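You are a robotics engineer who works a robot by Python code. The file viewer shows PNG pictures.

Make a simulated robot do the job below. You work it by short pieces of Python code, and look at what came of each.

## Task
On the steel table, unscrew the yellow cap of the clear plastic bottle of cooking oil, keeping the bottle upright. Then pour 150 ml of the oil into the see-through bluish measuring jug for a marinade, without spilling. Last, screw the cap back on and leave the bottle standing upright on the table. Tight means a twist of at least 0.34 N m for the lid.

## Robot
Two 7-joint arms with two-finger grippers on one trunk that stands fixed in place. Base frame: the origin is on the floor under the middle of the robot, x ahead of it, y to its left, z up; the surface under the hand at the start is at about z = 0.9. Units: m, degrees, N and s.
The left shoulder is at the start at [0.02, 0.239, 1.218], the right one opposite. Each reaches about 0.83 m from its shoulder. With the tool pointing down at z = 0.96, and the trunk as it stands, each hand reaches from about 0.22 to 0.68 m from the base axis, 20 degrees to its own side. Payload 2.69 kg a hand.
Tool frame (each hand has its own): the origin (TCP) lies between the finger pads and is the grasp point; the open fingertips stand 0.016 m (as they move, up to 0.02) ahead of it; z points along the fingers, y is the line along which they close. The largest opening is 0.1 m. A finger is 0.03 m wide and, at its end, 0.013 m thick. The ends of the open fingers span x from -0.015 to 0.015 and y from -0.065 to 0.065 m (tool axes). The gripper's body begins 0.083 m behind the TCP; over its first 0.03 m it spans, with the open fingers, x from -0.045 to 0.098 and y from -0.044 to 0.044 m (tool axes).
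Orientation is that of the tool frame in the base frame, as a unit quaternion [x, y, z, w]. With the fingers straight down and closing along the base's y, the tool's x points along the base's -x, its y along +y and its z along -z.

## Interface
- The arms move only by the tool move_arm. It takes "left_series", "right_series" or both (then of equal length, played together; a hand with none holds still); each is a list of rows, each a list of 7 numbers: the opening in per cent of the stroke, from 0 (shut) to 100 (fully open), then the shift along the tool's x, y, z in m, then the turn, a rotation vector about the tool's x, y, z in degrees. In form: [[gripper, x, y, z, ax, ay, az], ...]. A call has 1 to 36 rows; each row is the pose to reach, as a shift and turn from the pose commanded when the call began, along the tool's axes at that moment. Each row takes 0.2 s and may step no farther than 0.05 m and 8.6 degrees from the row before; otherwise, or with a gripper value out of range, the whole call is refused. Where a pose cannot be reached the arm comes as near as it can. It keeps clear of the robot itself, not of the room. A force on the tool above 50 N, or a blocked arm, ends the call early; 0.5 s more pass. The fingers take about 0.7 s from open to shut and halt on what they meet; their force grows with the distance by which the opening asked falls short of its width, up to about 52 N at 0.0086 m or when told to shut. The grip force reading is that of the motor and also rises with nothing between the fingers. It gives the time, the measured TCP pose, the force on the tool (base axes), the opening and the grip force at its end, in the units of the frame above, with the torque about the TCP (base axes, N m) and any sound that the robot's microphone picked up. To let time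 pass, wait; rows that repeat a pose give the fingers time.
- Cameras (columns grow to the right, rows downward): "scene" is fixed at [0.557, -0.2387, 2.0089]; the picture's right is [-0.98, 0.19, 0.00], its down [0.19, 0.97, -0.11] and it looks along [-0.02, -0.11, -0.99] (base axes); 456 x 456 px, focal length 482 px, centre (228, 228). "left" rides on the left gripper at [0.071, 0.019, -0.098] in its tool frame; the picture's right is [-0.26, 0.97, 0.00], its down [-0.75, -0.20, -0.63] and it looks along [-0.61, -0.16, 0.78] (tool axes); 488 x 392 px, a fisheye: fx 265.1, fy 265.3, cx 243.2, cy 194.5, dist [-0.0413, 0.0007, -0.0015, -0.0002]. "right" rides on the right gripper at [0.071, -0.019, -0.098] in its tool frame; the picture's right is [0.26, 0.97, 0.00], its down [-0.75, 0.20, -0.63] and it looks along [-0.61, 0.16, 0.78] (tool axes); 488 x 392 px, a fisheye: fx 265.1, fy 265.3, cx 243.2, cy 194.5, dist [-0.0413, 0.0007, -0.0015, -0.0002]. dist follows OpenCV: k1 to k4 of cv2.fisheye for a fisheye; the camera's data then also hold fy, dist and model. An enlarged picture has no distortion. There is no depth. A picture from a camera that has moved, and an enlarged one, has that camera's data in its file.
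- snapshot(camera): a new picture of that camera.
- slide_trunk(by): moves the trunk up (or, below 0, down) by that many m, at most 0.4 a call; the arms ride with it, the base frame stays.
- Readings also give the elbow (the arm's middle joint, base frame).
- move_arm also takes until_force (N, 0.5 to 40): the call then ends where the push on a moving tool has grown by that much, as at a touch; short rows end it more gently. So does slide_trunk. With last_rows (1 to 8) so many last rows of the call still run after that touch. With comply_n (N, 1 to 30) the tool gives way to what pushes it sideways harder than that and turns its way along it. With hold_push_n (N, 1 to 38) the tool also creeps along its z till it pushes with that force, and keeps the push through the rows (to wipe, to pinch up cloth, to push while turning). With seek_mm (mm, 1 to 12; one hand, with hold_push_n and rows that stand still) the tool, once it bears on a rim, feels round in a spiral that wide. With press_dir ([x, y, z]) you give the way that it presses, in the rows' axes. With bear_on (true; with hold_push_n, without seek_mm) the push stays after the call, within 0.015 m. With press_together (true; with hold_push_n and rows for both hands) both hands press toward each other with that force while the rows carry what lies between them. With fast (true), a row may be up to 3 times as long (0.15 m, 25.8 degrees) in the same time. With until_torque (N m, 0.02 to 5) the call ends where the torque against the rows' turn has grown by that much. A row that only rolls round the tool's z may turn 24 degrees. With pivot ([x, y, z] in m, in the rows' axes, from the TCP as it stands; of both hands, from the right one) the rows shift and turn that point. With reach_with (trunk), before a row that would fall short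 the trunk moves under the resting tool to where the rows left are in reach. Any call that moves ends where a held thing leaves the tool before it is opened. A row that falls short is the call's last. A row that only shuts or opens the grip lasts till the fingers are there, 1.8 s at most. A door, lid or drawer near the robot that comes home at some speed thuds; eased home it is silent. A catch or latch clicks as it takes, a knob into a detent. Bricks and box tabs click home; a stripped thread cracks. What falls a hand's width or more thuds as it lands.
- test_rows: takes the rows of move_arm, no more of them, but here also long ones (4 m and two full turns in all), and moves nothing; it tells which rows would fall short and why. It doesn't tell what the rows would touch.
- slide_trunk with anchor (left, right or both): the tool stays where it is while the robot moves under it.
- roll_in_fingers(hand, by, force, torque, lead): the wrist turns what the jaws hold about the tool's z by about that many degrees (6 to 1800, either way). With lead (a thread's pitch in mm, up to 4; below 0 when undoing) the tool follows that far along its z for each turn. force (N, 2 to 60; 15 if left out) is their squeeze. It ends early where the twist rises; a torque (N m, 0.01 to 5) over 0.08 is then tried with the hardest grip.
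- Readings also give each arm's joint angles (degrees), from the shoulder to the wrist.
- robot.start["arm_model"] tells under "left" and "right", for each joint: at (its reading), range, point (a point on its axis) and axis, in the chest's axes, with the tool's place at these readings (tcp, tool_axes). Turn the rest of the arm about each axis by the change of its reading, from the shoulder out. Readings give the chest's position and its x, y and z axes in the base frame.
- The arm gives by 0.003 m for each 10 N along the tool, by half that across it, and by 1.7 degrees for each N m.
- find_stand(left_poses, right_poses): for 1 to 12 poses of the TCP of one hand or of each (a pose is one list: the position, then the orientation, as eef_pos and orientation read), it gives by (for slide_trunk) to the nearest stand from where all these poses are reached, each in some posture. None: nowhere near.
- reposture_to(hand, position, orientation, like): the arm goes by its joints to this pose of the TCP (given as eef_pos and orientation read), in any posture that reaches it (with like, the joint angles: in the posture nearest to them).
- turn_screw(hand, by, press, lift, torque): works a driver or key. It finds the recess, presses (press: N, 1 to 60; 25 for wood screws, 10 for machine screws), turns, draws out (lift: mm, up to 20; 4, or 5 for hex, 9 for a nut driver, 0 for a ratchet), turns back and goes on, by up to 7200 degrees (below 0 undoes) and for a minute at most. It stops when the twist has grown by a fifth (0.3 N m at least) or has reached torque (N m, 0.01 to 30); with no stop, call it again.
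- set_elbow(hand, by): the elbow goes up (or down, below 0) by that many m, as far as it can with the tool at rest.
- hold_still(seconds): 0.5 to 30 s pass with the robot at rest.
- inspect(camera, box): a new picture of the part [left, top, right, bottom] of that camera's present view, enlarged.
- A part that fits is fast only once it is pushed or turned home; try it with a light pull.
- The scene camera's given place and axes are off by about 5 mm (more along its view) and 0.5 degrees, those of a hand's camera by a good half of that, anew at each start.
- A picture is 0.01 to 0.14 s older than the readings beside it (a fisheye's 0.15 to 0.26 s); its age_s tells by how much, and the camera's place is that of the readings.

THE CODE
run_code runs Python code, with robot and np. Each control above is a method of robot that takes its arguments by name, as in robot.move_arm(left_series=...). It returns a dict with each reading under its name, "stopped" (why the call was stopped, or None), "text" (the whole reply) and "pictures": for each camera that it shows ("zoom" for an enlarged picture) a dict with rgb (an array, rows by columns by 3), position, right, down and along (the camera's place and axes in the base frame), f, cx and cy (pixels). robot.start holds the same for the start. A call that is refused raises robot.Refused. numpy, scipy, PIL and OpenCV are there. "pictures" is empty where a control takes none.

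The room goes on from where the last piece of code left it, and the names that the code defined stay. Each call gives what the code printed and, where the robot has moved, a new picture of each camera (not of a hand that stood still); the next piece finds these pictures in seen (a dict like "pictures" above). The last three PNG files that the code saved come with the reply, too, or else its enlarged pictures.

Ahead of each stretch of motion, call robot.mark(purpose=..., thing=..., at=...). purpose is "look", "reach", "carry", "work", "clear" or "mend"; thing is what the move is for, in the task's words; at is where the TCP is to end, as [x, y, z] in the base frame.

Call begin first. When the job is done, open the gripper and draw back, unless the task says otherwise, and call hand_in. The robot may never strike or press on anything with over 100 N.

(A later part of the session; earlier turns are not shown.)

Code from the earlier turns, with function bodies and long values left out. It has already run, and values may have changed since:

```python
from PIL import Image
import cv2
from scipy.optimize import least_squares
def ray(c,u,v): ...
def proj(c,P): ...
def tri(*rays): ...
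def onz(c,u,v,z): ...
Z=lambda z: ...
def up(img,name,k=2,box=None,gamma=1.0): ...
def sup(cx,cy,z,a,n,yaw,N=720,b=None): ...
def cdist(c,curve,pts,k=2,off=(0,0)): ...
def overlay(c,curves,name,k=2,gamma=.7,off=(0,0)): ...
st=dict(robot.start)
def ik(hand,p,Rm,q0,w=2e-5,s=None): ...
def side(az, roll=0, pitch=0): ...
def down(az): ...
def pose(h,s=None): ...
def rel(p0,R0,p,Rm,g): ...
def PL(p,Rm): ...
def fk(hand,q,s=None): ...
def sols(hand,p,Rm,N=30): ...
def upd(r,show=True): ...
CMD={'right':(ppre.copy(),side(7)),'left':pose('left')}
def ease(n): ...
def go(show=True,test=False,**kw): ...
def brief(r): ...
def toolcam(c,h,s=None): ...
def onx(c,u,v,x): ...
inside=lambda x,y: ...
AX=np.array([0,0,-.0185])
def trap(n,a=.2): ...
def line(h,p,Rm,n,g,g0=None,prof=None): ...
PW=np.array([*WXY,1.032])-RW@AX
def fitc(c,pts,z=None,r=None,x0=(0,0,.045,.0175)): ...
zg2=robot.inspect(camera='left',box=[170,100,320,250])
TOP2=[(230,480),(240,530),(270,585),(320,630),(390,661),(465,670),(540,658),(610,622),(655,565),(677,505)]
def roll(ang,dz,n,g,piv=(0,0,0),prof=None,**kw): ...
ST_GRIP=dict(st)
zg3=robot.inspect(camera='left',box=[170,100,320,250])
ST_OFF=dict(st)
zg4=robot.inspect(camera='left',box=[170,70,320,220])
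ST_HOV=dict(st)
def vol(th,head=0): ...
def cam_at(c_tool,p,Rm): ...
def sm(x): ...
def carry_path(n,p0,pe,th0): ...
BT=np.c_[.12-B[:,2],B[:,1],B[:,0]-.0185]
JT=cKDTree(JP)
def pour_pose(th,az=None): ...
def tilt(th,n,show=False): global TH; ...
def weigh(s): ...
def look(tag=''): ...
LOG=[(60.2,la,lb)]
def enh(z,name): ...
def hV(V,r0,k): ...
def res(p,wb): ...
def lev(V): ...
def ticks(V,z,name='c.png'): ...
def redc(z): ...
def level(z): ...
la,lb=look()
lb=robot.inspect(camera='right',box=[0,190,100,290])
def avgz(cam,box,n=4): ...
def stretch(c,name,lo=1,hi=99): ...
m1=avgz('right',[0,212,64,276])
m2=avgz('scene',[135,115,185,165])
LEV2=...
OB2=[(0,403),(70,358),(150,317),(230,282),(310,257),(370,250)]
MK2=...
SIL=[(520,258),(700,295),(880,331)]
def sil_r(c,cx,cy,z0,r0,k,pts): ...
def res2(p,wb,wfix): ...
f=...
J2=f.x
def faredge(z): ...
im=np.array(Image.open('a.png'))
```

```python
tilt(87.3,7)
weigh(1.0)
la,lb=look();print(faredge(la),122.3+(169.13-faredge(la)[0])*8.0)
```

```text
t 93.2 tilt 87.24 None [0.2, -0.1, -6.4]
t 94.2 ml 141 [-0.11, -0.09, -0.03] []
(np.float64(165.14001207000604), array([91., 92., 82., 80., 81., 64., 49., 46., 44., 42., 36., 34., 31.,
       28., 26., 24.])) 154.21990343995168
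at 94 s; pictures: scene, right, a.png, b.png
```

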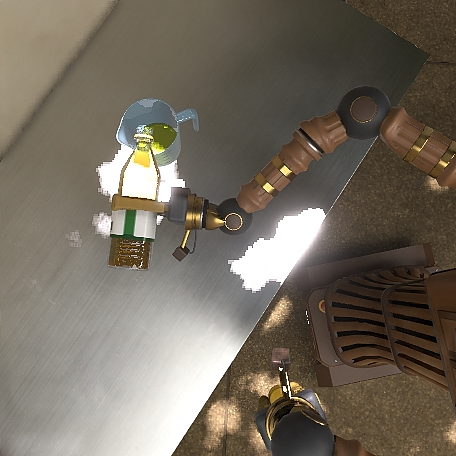

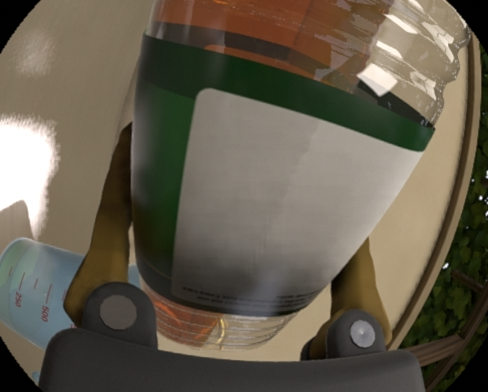

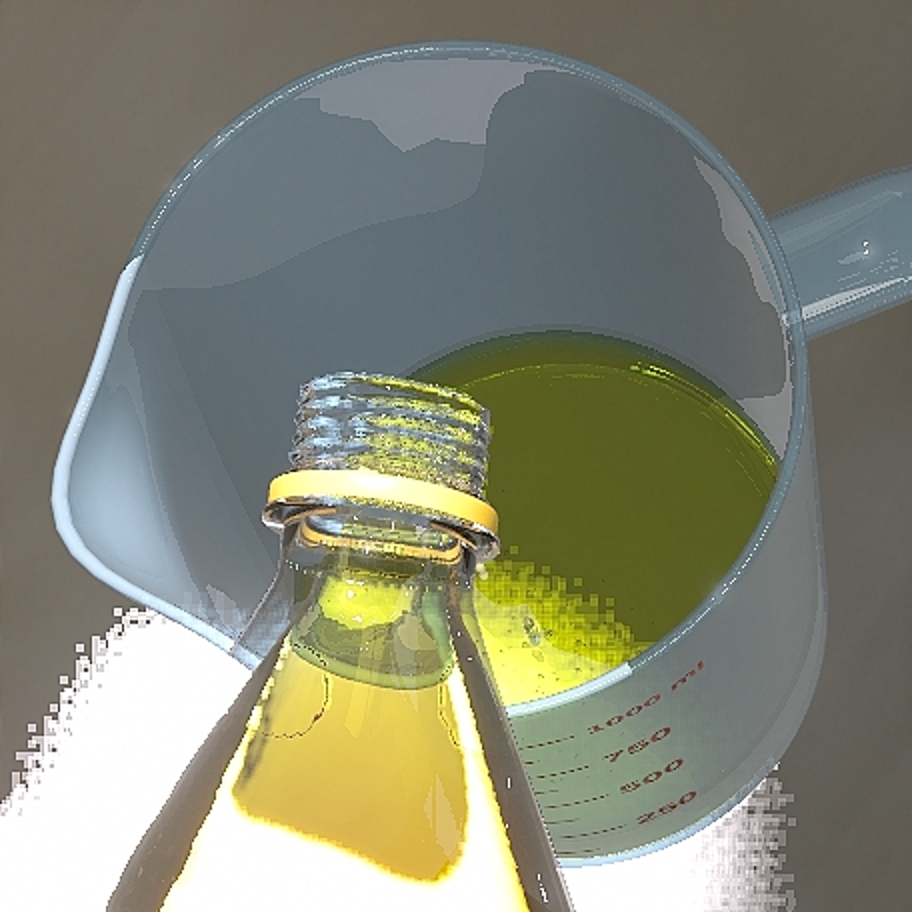

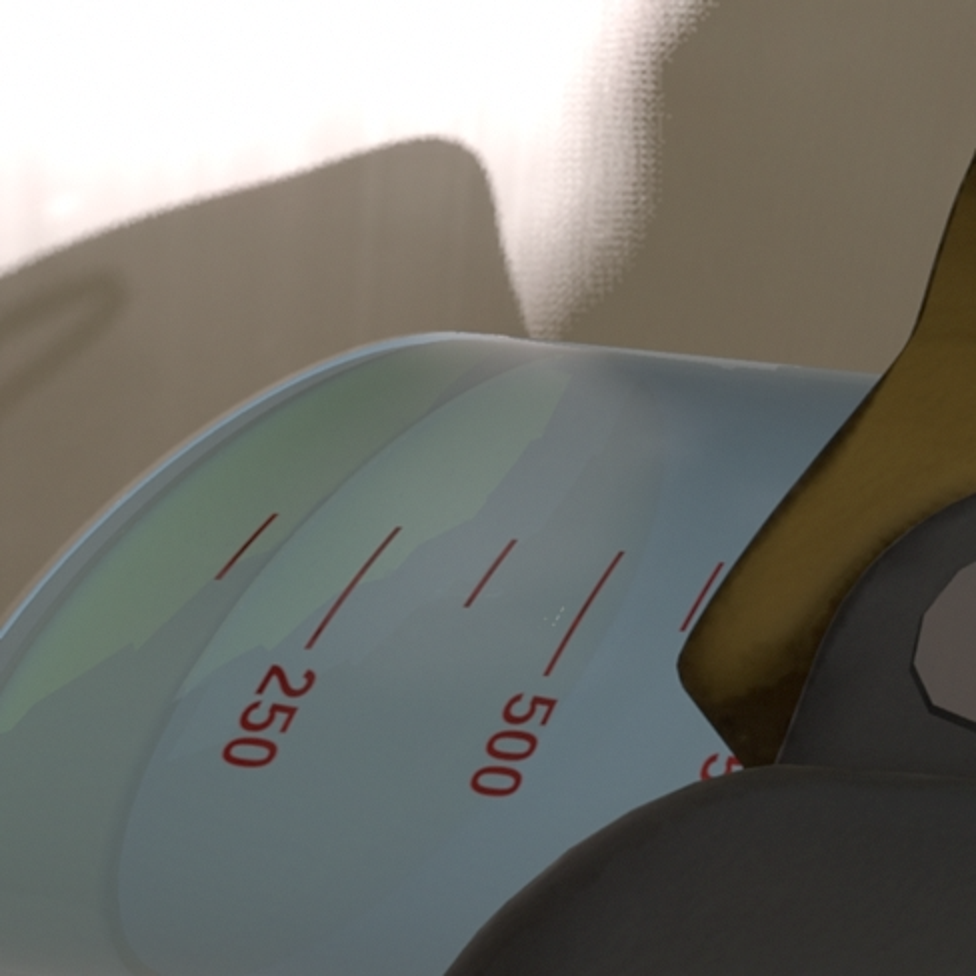

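```python
tilt(77,5)
weigh(6.0)
m3=avgz('right',[0,212,64,276]);stretch(m3,'c.png')
la=robot.inspect(camera='scene',box=[112,95,188,171]);print(faredge(la));up(Z(la)['rgb'],'a.png',gamma=.8)
```

```text
t 97.5 tilt 76.84 None [0.0, -0.3, -5.5]
t 103.5 ml 143 [-0.17, -0.03, 0.02] []
(np.float64(164.86013150029885), array([88., 88., 86., 88., 93., 60., 48., 50., 51., 49., 48., 46., 45.,
       44., 41., 40.]))
at 103 s; pictures: scene, right, c.png, a.png
```

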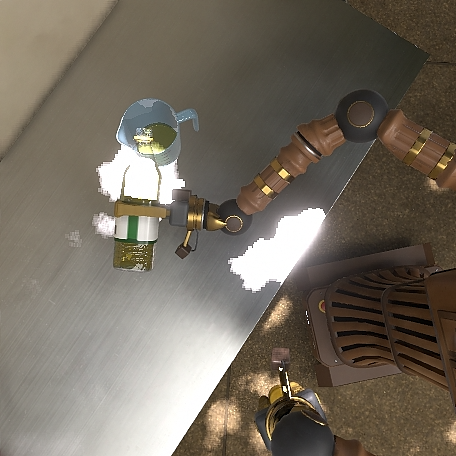

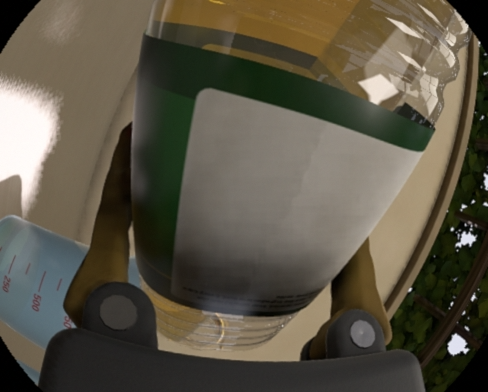

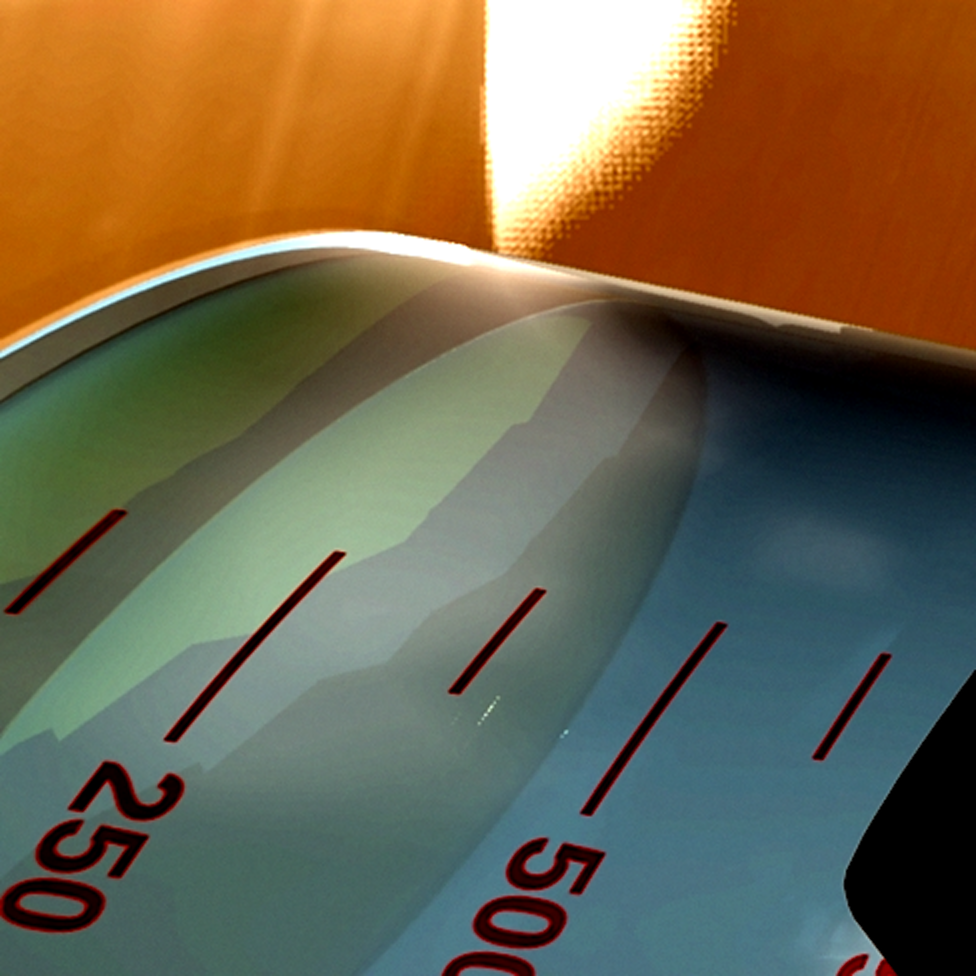

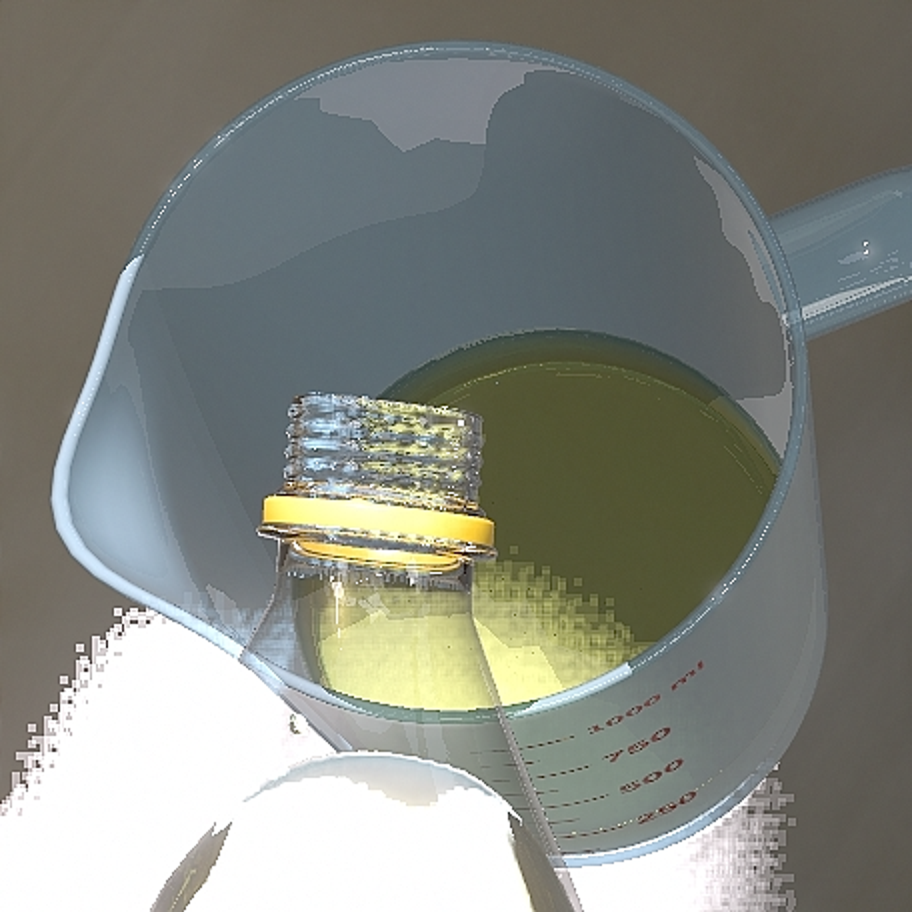

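```python
back=carry_path(32,PW,CMD['right'][0],77)[::-1][1:]
print(min(JT.query(BT@Rm.T+p)[0].min() for p,Rm,_ in back),go(right=back,test=True))
robot.mark(purpose='carry',thing='bottle of cooking oil, back under its cap',at=list(map(float,PW)))
r=go(right=back)
zg5=robot.inspect(camera='left',box=[170,70,320,220])
up(Z(zg5)['rgb'],'a.png',gamma=.7)
up(np.dstack([Z(zg4)['rgb'][...,0],Z(zg5)['rgb'][...,0],Z(zg5)['rgb'][...,0]]),'b.png',gamma=.7)
```

```text
right 32 max step 0.02491935524260082 5.438932491463732
0.017569705378253673 every row is in reach
stopped: None
time: 110.4
left_eef_pos: [0.5023, -0.0424, 1.2299]
left_orientation: [0.781, -0.624, -0.001, -0.001]
left_ft_force: [0.6, -0.1, -0.7]
left_torque: [-0.01, 0.01, 0.03]
left_grip_width: 0.0354
left_grasp_force: 51.0
left_joint angles: [139.5, -15.9, 34.8, 52.7, -12.1, -85.0, 140.0]
right_eef_pos: [0.52, -0.0358, 1.0309]
right_orientation: [-0.168, 0.687, 0.172, 0.685]
right_ft_force: [-0.2, 0.5, -6.3]
right_torque: [0.06, -0.09, 0.0]
right_grip_width: 0.0907
right_grasp_force: 51.1
right_joint angles: [91.1, 29.6, 51.9, 118.7, -33.3, 71.0, -54.8]
right joints allow a turn about the tool's z of: [320.0, -170.0]
chest position: [0.0218, -0.0003, 1.2193]
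at 110 s; pictures: scene, right, a.png, b.png
```

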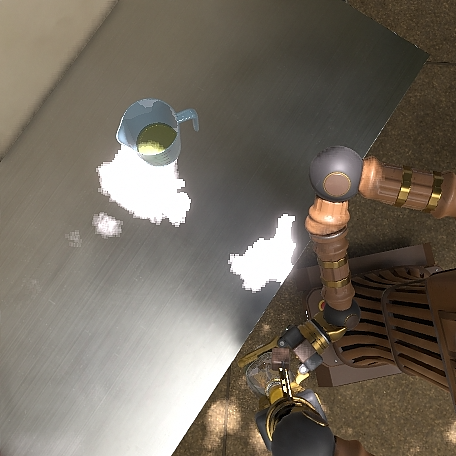

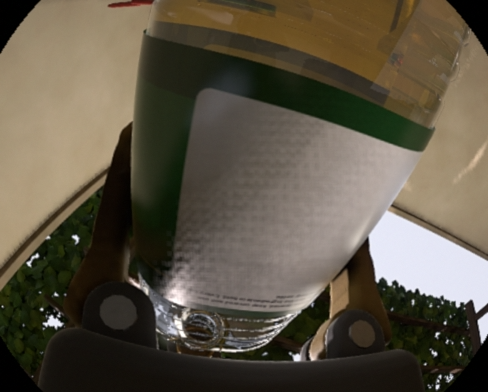

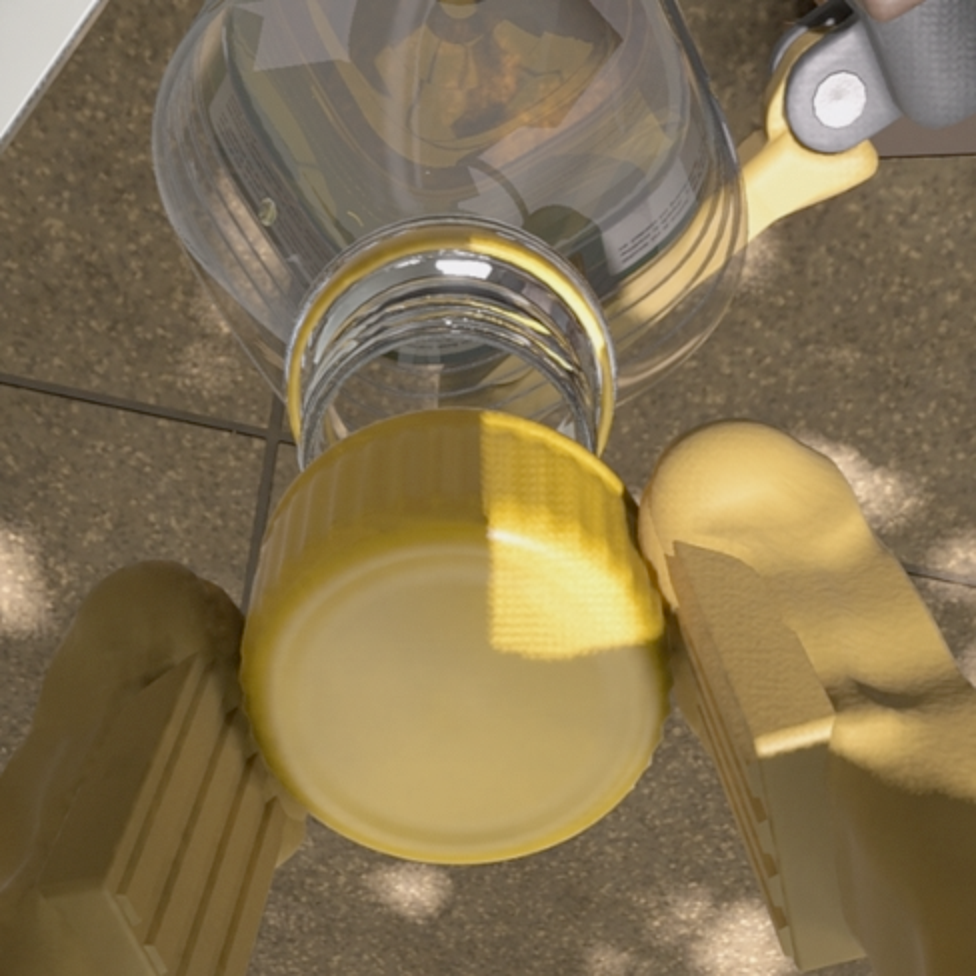

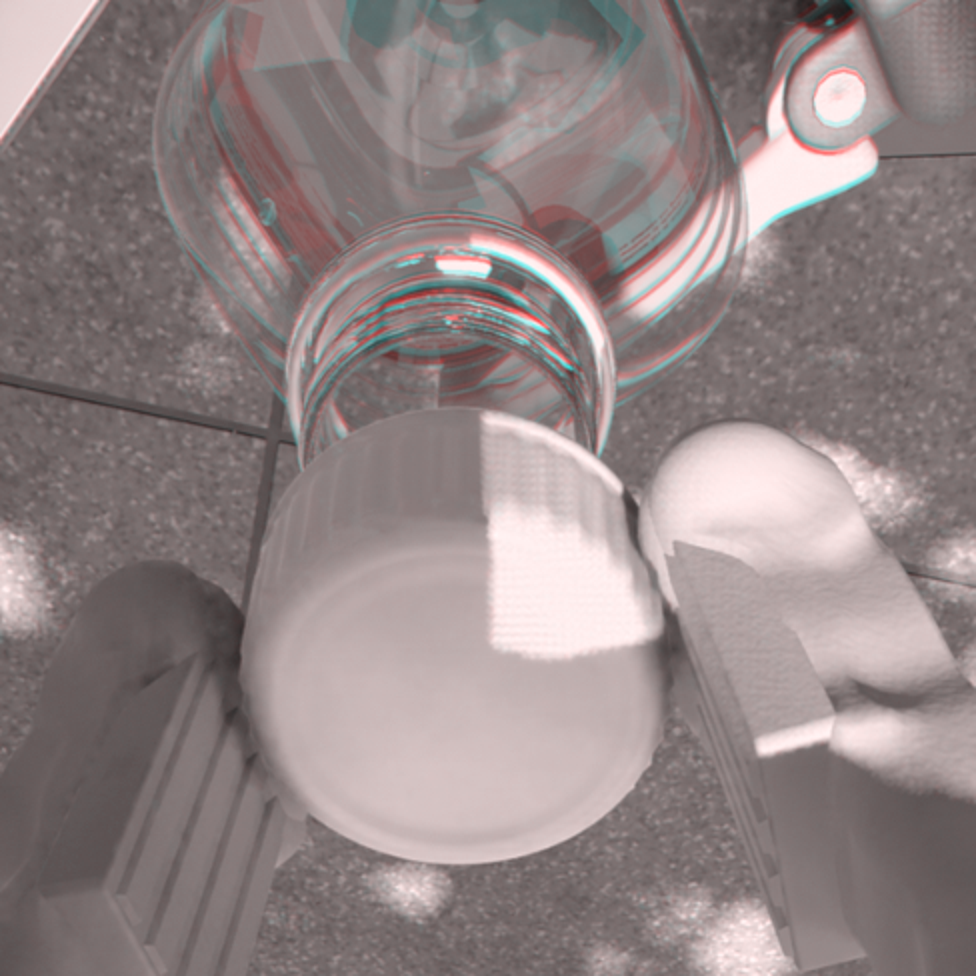

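```python
pd=CMD['left'][0]+[0,0,-.040]+CMD['left'][1]@np.array([-.0004,0,0])
robot.mark(purpose='carry',thing='yellow cap, onto the neck',at=list(map(float,pd+[0,0,.004])))
r=go(left=line('left',pd,CMD['left'][1],14,0),until_force=4)
zg6=robot.inspect(camera='left',box=[170,100,320,250]);up(np.hstack([Z(zg3)['rgb'],Z(zg6)['rgb']]),'a.png',k=1.5,gamma=.7)
```

```text
stopped: stopped in row 11 (left hand): the force on the tool changed by as much as was asked; the commanded pose now lies on the row's line, as far along as the tool got
time: 113.0
left_eef_pos: [0.5052, -0.0402, 1.2057]
left_orientation: [0.781, -0.624, 0.0, -0.001]
left_ft_force: [-0.3, -1.5, 2.5]
left_torque: [-0.02, -0.03, -0.04]
left_grip_width: 0.0354
left_grasp_force: 50.8
left_joint angles: [139.2, -15.7, 34.0, 56.9, -12.0, -80.4, 140.1]
right_eef_pos: [0.5207, -0.0351, 1.031]
right_orientation: [-0.163, 0.686, 0.176, 0.687]
right_ft_force: [-0.1, 0.3, -7.7]
right_torque: [-0.05, -0.1, -0.01]
right_grip_width: 0.0907
right_grasp_force: 50.9
right_joint angles: [90.7, 29.8, 52.0, 118.6, -34.0, 71.2, -54.1]
left joints allow a turn about the tool's z of: [330.0, 0.0]
chest position: [0.0218, -0.0005, 1.2193]
stopped in row 11 (left hand): the force on the tool changed by as much as was asked; the commanded pose now lies on the row's line, as far along as the tool got
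at 113 s; pictures: scene, right, left, a.png
```

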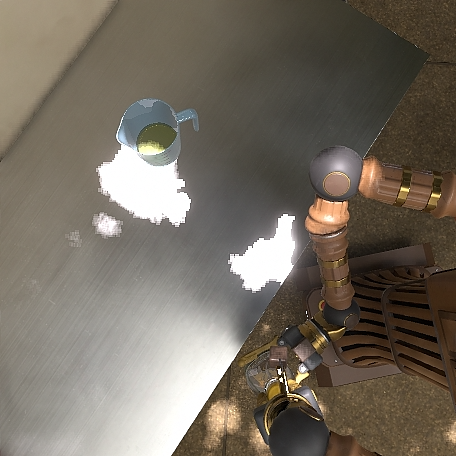

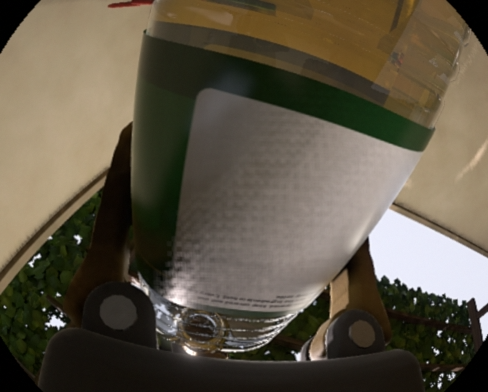

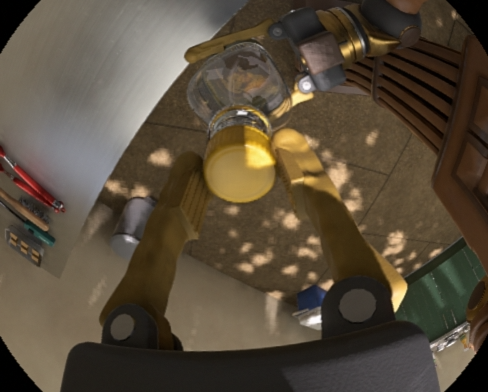

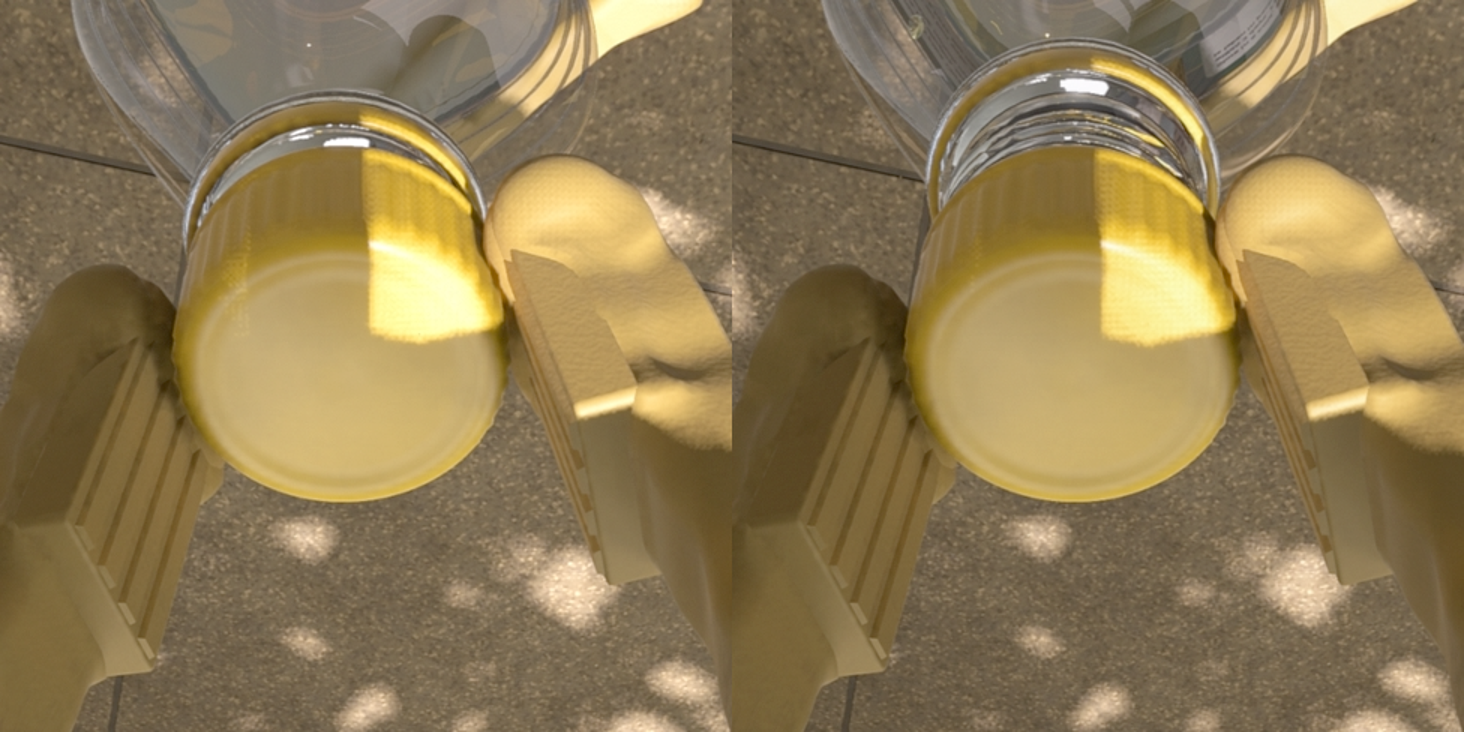

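```python
c6=toolcam(Z(zg6),'left')
up(Z(zg6)['rgb'],'a.png',k=4,box=(100,10,350,260),gamma=.7);up(Z(zg3)['rgb'],'b.png',k=4,box=(100,10,350,260),gamma=.7);up(Z(zg2)['rgb'],'c.png',k=4,box=(100,10,350,260),gamma=.7)
for nm,s in(('grip',ST_GRIP),('off',ST_OFF),('hov',ST_HOV),('now',st)):
    a,A=pose('left',s);b,Bm=pose('right',s);print(nm,A.T@(b+Bm@(AX+[-.158,0,0])-a),A.T@Bm[:,0])
print(pose('left')[1].T@st['left_ft_force'],pose('left')[1].T@st['left_torque'])
```

```text
grip [ 0.0014  0.0003 -0.0002] [0.0019 0.004  1.    ]
off [0.0033 0.0002 0.0059] [0.0012 0.0016 1.    ]
hov [ 0.0043 -0.0009  0.0398] [0.0001 0.006  1.    ]
now [0.0062 0.0018 0.0168] [-0.0172  0.0005  0.9999]
[ 1.3937  0.6198 -2.5027] [0.0249 0.0262 0.0399]
at 113 s; pictures: a.png, b.png, c.png
```

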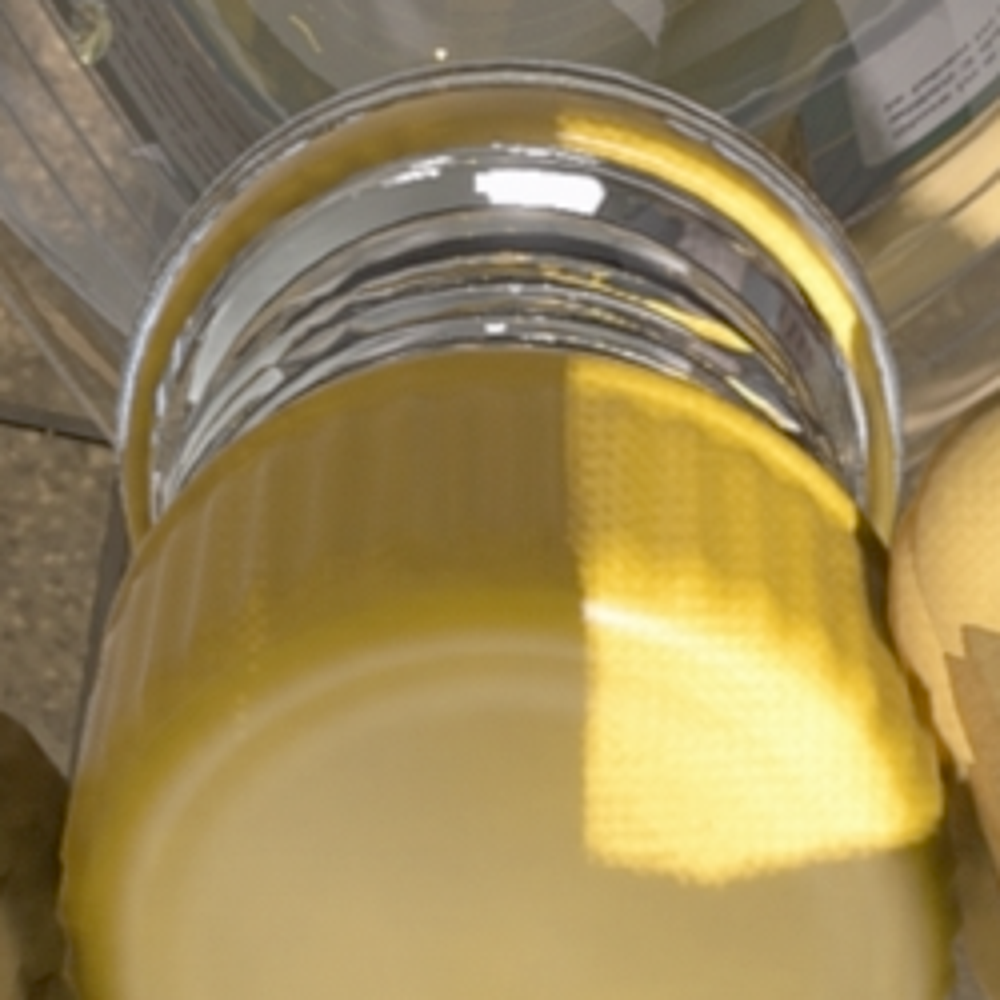

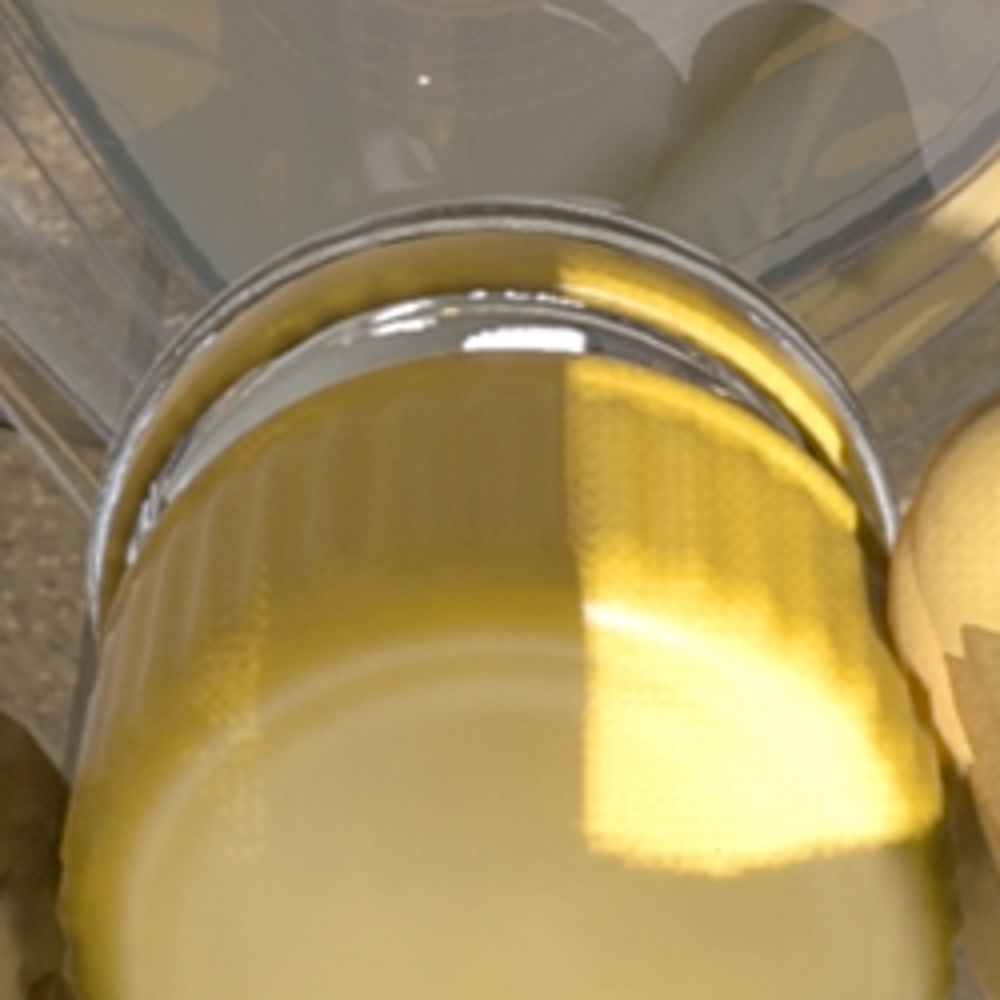

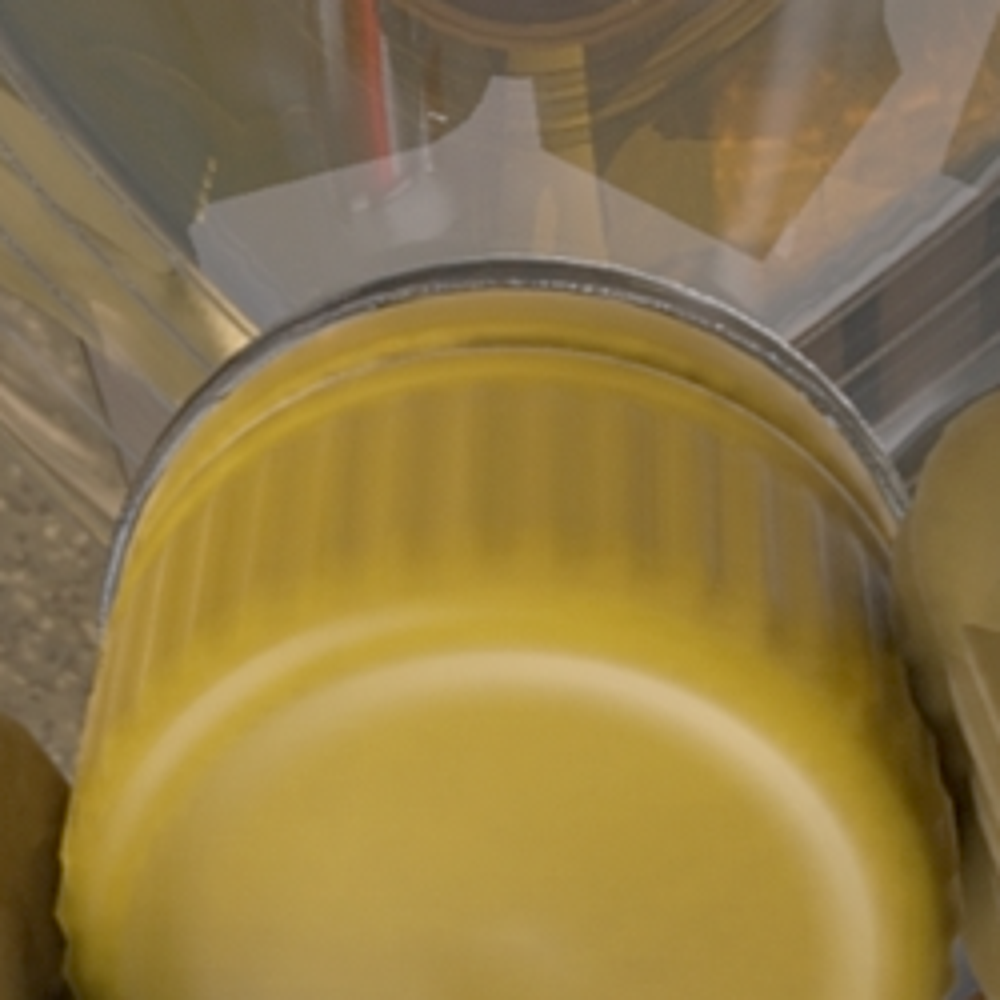

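```python
cv=lambda P:[(200+u/2,20+v/2) for u,v in P]
F6=cv([(117,450),(128,360),(165,260),(230,175),(320,110),(420,68),(520,58),(620,72),(720,120),(810,200),(870,295),(898,390),(903,470)])
F3=cv([(87,580),(97,490),(140,395),(210,310),(300,245),(400,208),(500,197),(600,210),(700,252),(790,325),(860,415),(893,500)])
F2=cv([(102,620),(115,530),(155,445),(220,370),(310,308),(410,268),(520,256),(620,268),(720,303),(810,365),(870,435),(905,495)])
for rf in(.0185,.019):
    print(rf,[fitc(toolcam(Z(z),'left',s),F,r=rf,x0=(0,0,.03,0)) for z,F,s in((zg2,F2,ST_GRIP),(zg3,F3,ST_OFF),(zg6,F6,st))])
for z,F,s,zz in((zg2,F2,ST_GRIP,.027),(zg3,F3,ST_OFF,.032),(zg6,F6,st,.043)):
    c=toolcam(Z(z),'left',s);print(c['position'])
    f=least_squares(lambda p:cdist(c,sup(p[0],p[1],zz,.0187,2,0),F),[0,0],x_scale=.01);print(zz,f.x,np.std(f.fun))
```

```text
0.0185 [(array([ 0.0035, -0.0006,  0.0261]), np.float64(0.318843604041)), (array([ 0.0042, -0.0005,  0.0321]), np.float64(0.7748139891951824)), (array([0.0057, 0.0021, 0.0419]), np.float64(0.866741439231856))]
0.019 [(array([ 0.0017, -0.0012,  0.0295]), np.float64(0.3188436040411951)), (array([ 0.0024, -0.001 ,  0.0357]), np.float64(0.774813989193486)), (array([0.004 , 0.0015, 0.0457]), np.float64(0.866741439209949))]
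[ 0.0712  0.0188 -0.0997]
0.027 [ 0.0029 -0.0008] 0.3389353851429583
[ 0.0714  0.0197 -0.0988]
0.032 [ 0.004  -0.0005] 0.9072454892213795
[ 0.0702  0.0209 -0.098 ]
0.043 [0.0052 0.0019] 0.8772517271677913
at 113 s; pictures: none, as the robot has not moved
```

```python
robot.mark(purpose='carry',thing='yellow cap, onto the neck',at=[.505,-.0425,1.194])
r=upd(robot.move_arm(left_series=[[0,.0008,.0002,-.0008,0,0,0],[0,.0023,.0004,-.0008,0,0,0]]),False);brief(r);CMD['left']=pose('left')
zg7=robot.inspect(camera='left',box=[170,100,320,250]);up(Z(zg7)['rgb'],'a.png',k=4,box=(100,10,350,260),gamma=.7)
def relneck():
    a,A=pose('left');b,Bm=pose('right');print('neck',A.T@(b+Bm@(AX+[-.158,0,0])-a),A.T@Bm[:,0],'F',A.T@st['left_ft_force'])
relneck()
```

```text
stopped: None
time: 114.2
left_eef_pos: [0.5039, -0.0438, 1.2047]
left_orientation: [0.781, -0.624, -0.003, 0.0]
left_ft_force: [1.6, -0.1, 0.8]
left_torque: [-0.01, -0.05, -0.01]
left_grip_width: 0.0354
left_grasp_force: 51.4
left_joint angles: [138.4, -15.3, 36.0, 56.3, -14.2, -81.1, 141.5]
right_eef_pos: [0.5207, -0.035, 1.031]
right_orientation: [-0.163, 0.685, 0.176, 0.688]
right_ft_force: [-0.3, -0.6, -6.6]
right_torque: [0.07, -0.27, -0.02]
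right_grip_width: 0.0907
right_grasp_force: 50.9
right_joint angles: [90.7, 29.7, 52.0, 118.6, -34.0, 71.5, -54.1]
left joints allow a turn about the tool's z of: [330.0, 0.0]
chest position: [0.0226, -0.0002, 1.2196]
neck [0.0029 0.0001 0.0159] [-0.0138 -0.0076  0.9999] F [ 0.4469 -1.5355 -0.8079]
at 114 s; pictures: scene, right, a.png
```

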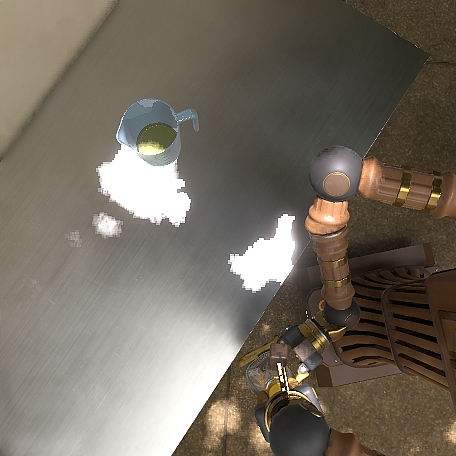

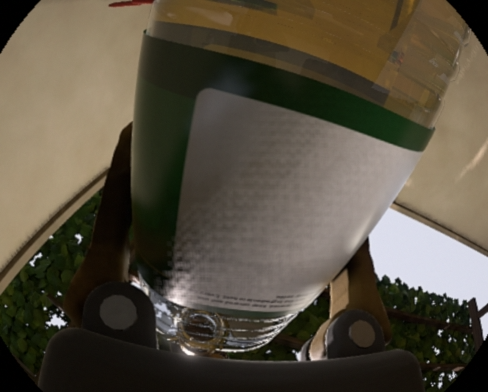

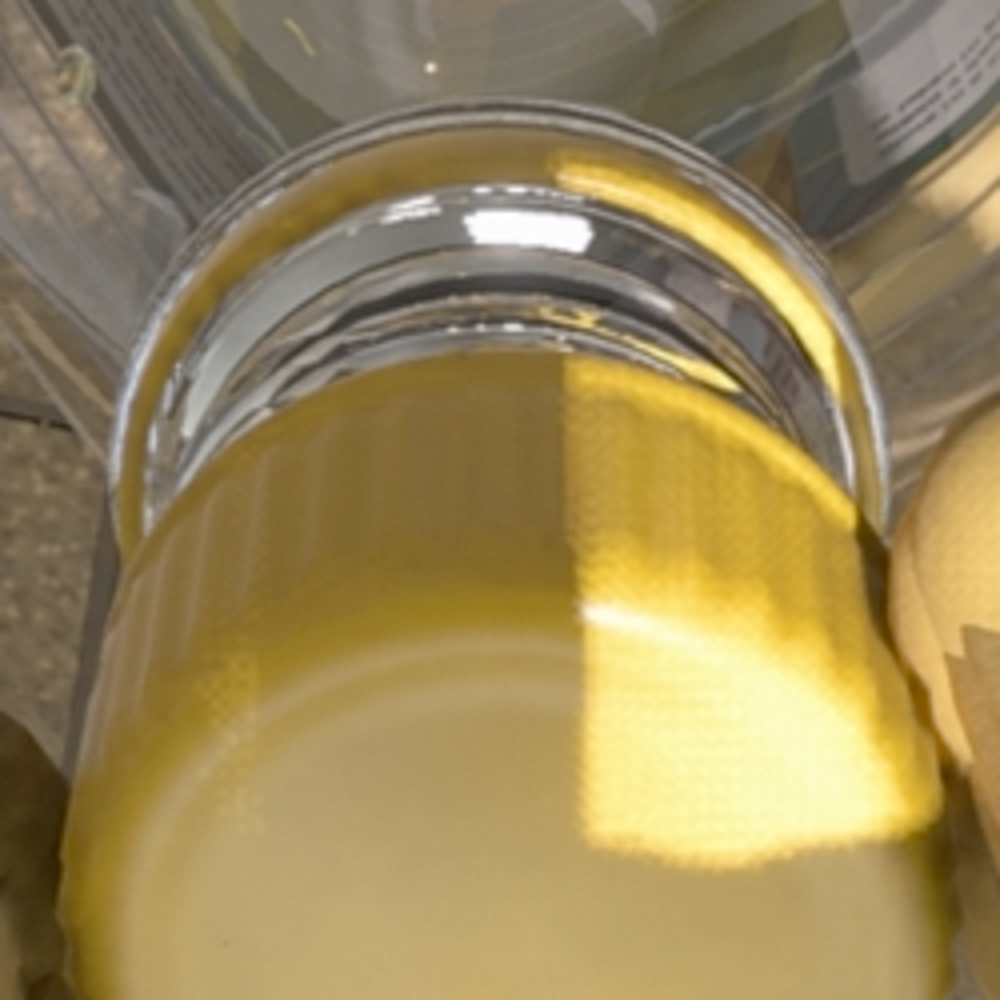

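```python
rows=[[0,0,-.0008*min(1,3*s),.015*s,0,0,0] for s in map(float,trap(8,.25))]
r=upd(robot.move_arm(left_series=rows,until_force=4),False);brief(r);CMD['left']=pose('left');relneck()
zg7=robot.inspect(camera='left',box=[170,100,320,250]);up(Z(zg7)['rgb'],'a.png',k=4,box=(100,10,350,260),gamma=.7)
```

```text
stopped: stopped in row 4 (left hand): the force on the tool changed by as much as was asked; the commanded pose now lies on the row's line, as far along as the tool got
time: 115.5
left_eef_pos: [0.503, -0.0443, 1.205]
left_orientation: [0.782, -0.624, 0.001, 0.001]
left_ft_force: [0.5, -1.3, 1.8]
left_torque: [-0.02, -0.02, 0.01]
left_grip_width: 0.0354
left_grasp_force: 51.2
left_joint angles: [138.5, -15.2, 36.0, 56.7, -14.0, -80.6, 141.5]
right_eef_pos: [0.5186, -0.0383, 1.0313]
right_orientation: [-0.162, 0.685, 0.178, 0.688]
right_ft_force: [0.0, 0.9, -7.7]
right_torque: [-0.06, -0.12, -0.02]
right_grip_width: 0.0907
right_grasp_force: 50.9
right_joint angles: [90.6, 29.9, 52.0, 118.6, -34.2, 71.4, -53.9]
left joints allow a turn about the tool's z of: [330.0, 0.0]
chest position: [0.0224, -0.0003, 1.2197]
stopped in row 4 (left hand): the force on the tool changed by as much as was asked; the commanded pose now lies on the row's line, as far along as the tool got
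neck [0.0059 0.0019 0.0159] [-0.0255 -0.0041  0.9997] F [ 1.3836 -0.1984 -1.7962]
at 116 s; pictures: scene, a.png
```

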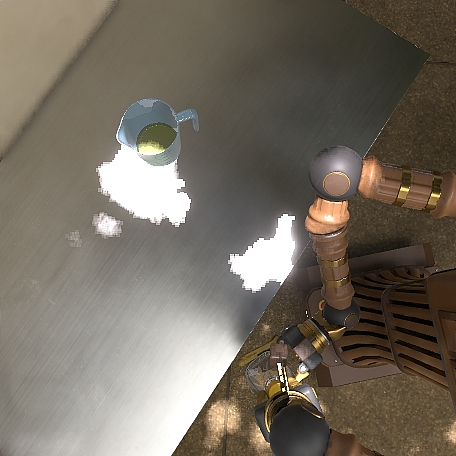

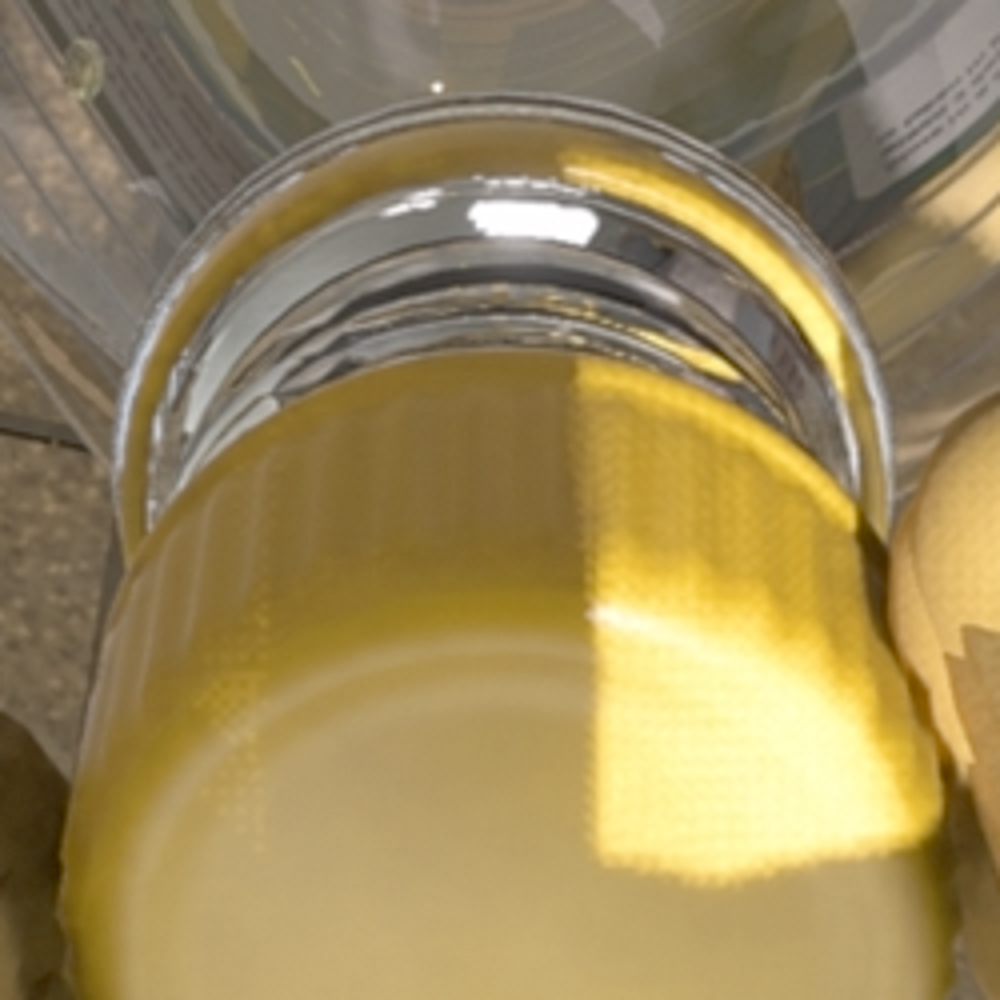

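```python
def nomcam(z):
    c=toolcam(Z(z),'left');c0=toolcam(Z(zg2),'left',ST_GRIP)
    for k in('right','down','along'): c[k]=c0[k]
    c['position']=np.array([.071,.019,-.098]);return c
F7a=cv([(108,490),(118,395),(155,298),(220,212),(310,145),(410,107),(505,98),(605,112),(705,158),(795,238),(857,330),(886,425),(890,490)])
F7=cv([(113,480),(125,385),(162,290),(225,205),(315,138),(415,100),(510,92),(610,105),(710,150),(800,230),(862,325),(890,420),(895,490)])
CB=cv([(110,620),(150,535),(220,462),(300,403),(400,363),(500,350),(600,357),(700,387),(790,440),(855,505)])
cN=nomcam(zg7)
for nm,F,dz in(('grip',F2,0),('off',F3,.0061),('first',F6,.017),('shift',F7a,.0161),('now',F7,.0161)):
    f=least_squares(lambda p:cdist(cN,sup(p[0],p[1],.029+dz,p[2],2,0),F),[0,0,.018],x_scale=.01);print(nm,f.x,fitc(cN,F,r=.0187,x0=(0,0,.03,0))[0])
print('cap bottom',fitc(cN,CB,r=.0177,x0=(0,0,.02,0)),fitc(cN,CB,z=.021,x0=(0,0,.02,.018)),'top',fitc(cN,TOP2,r=.0176,x0=(0,0,.002,0)))
zq=robot.inspect(camera='right',box=[165,295,240,370]);up(Z(zq)['rgb'],'a.png',gamma=.7)
zq2=robot.inspect(camera='scene',box=[235,340,315,420]);up(Z(zq2)['rgb'],'b.png',gamma=.7)
up(Z(zg5)['rgb'],'c.png',k=5,box=(130,90,320,280),gamma=.7)
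```

```text
grip [ 0.0027 -0.0007  0.0187] [ 0.0026 -0.0007  0.0291]
off [ 0.0028 -0.0018  0.0188] [ 0.0032 -0.0017  0.0343]
first [ 0.0045 -0.0007  0.0191] [ 0.0057 -0.0003  0.0433]
shift [ 0.0033 -0.0016  0.019 ] [ 0.0043 -0.0013  0.0429]
now [ 0.0036 -0.0013  0.0189] [ 0.0044 -0.001   0.0433]
cap bottom (array([ 0.0039, -0.0003,  0.019 ]), np.float64(0.45403797641250926)) (array([ 0.0028, -0.0006,  0.018 ]), np.float64(0.4540379764211894)) top (array([ 0.0021, -0.001 ,  0.0057]), np.float64(0.6706918091542038))
at 116 s; pictures: a.png, b.png, c.png
```

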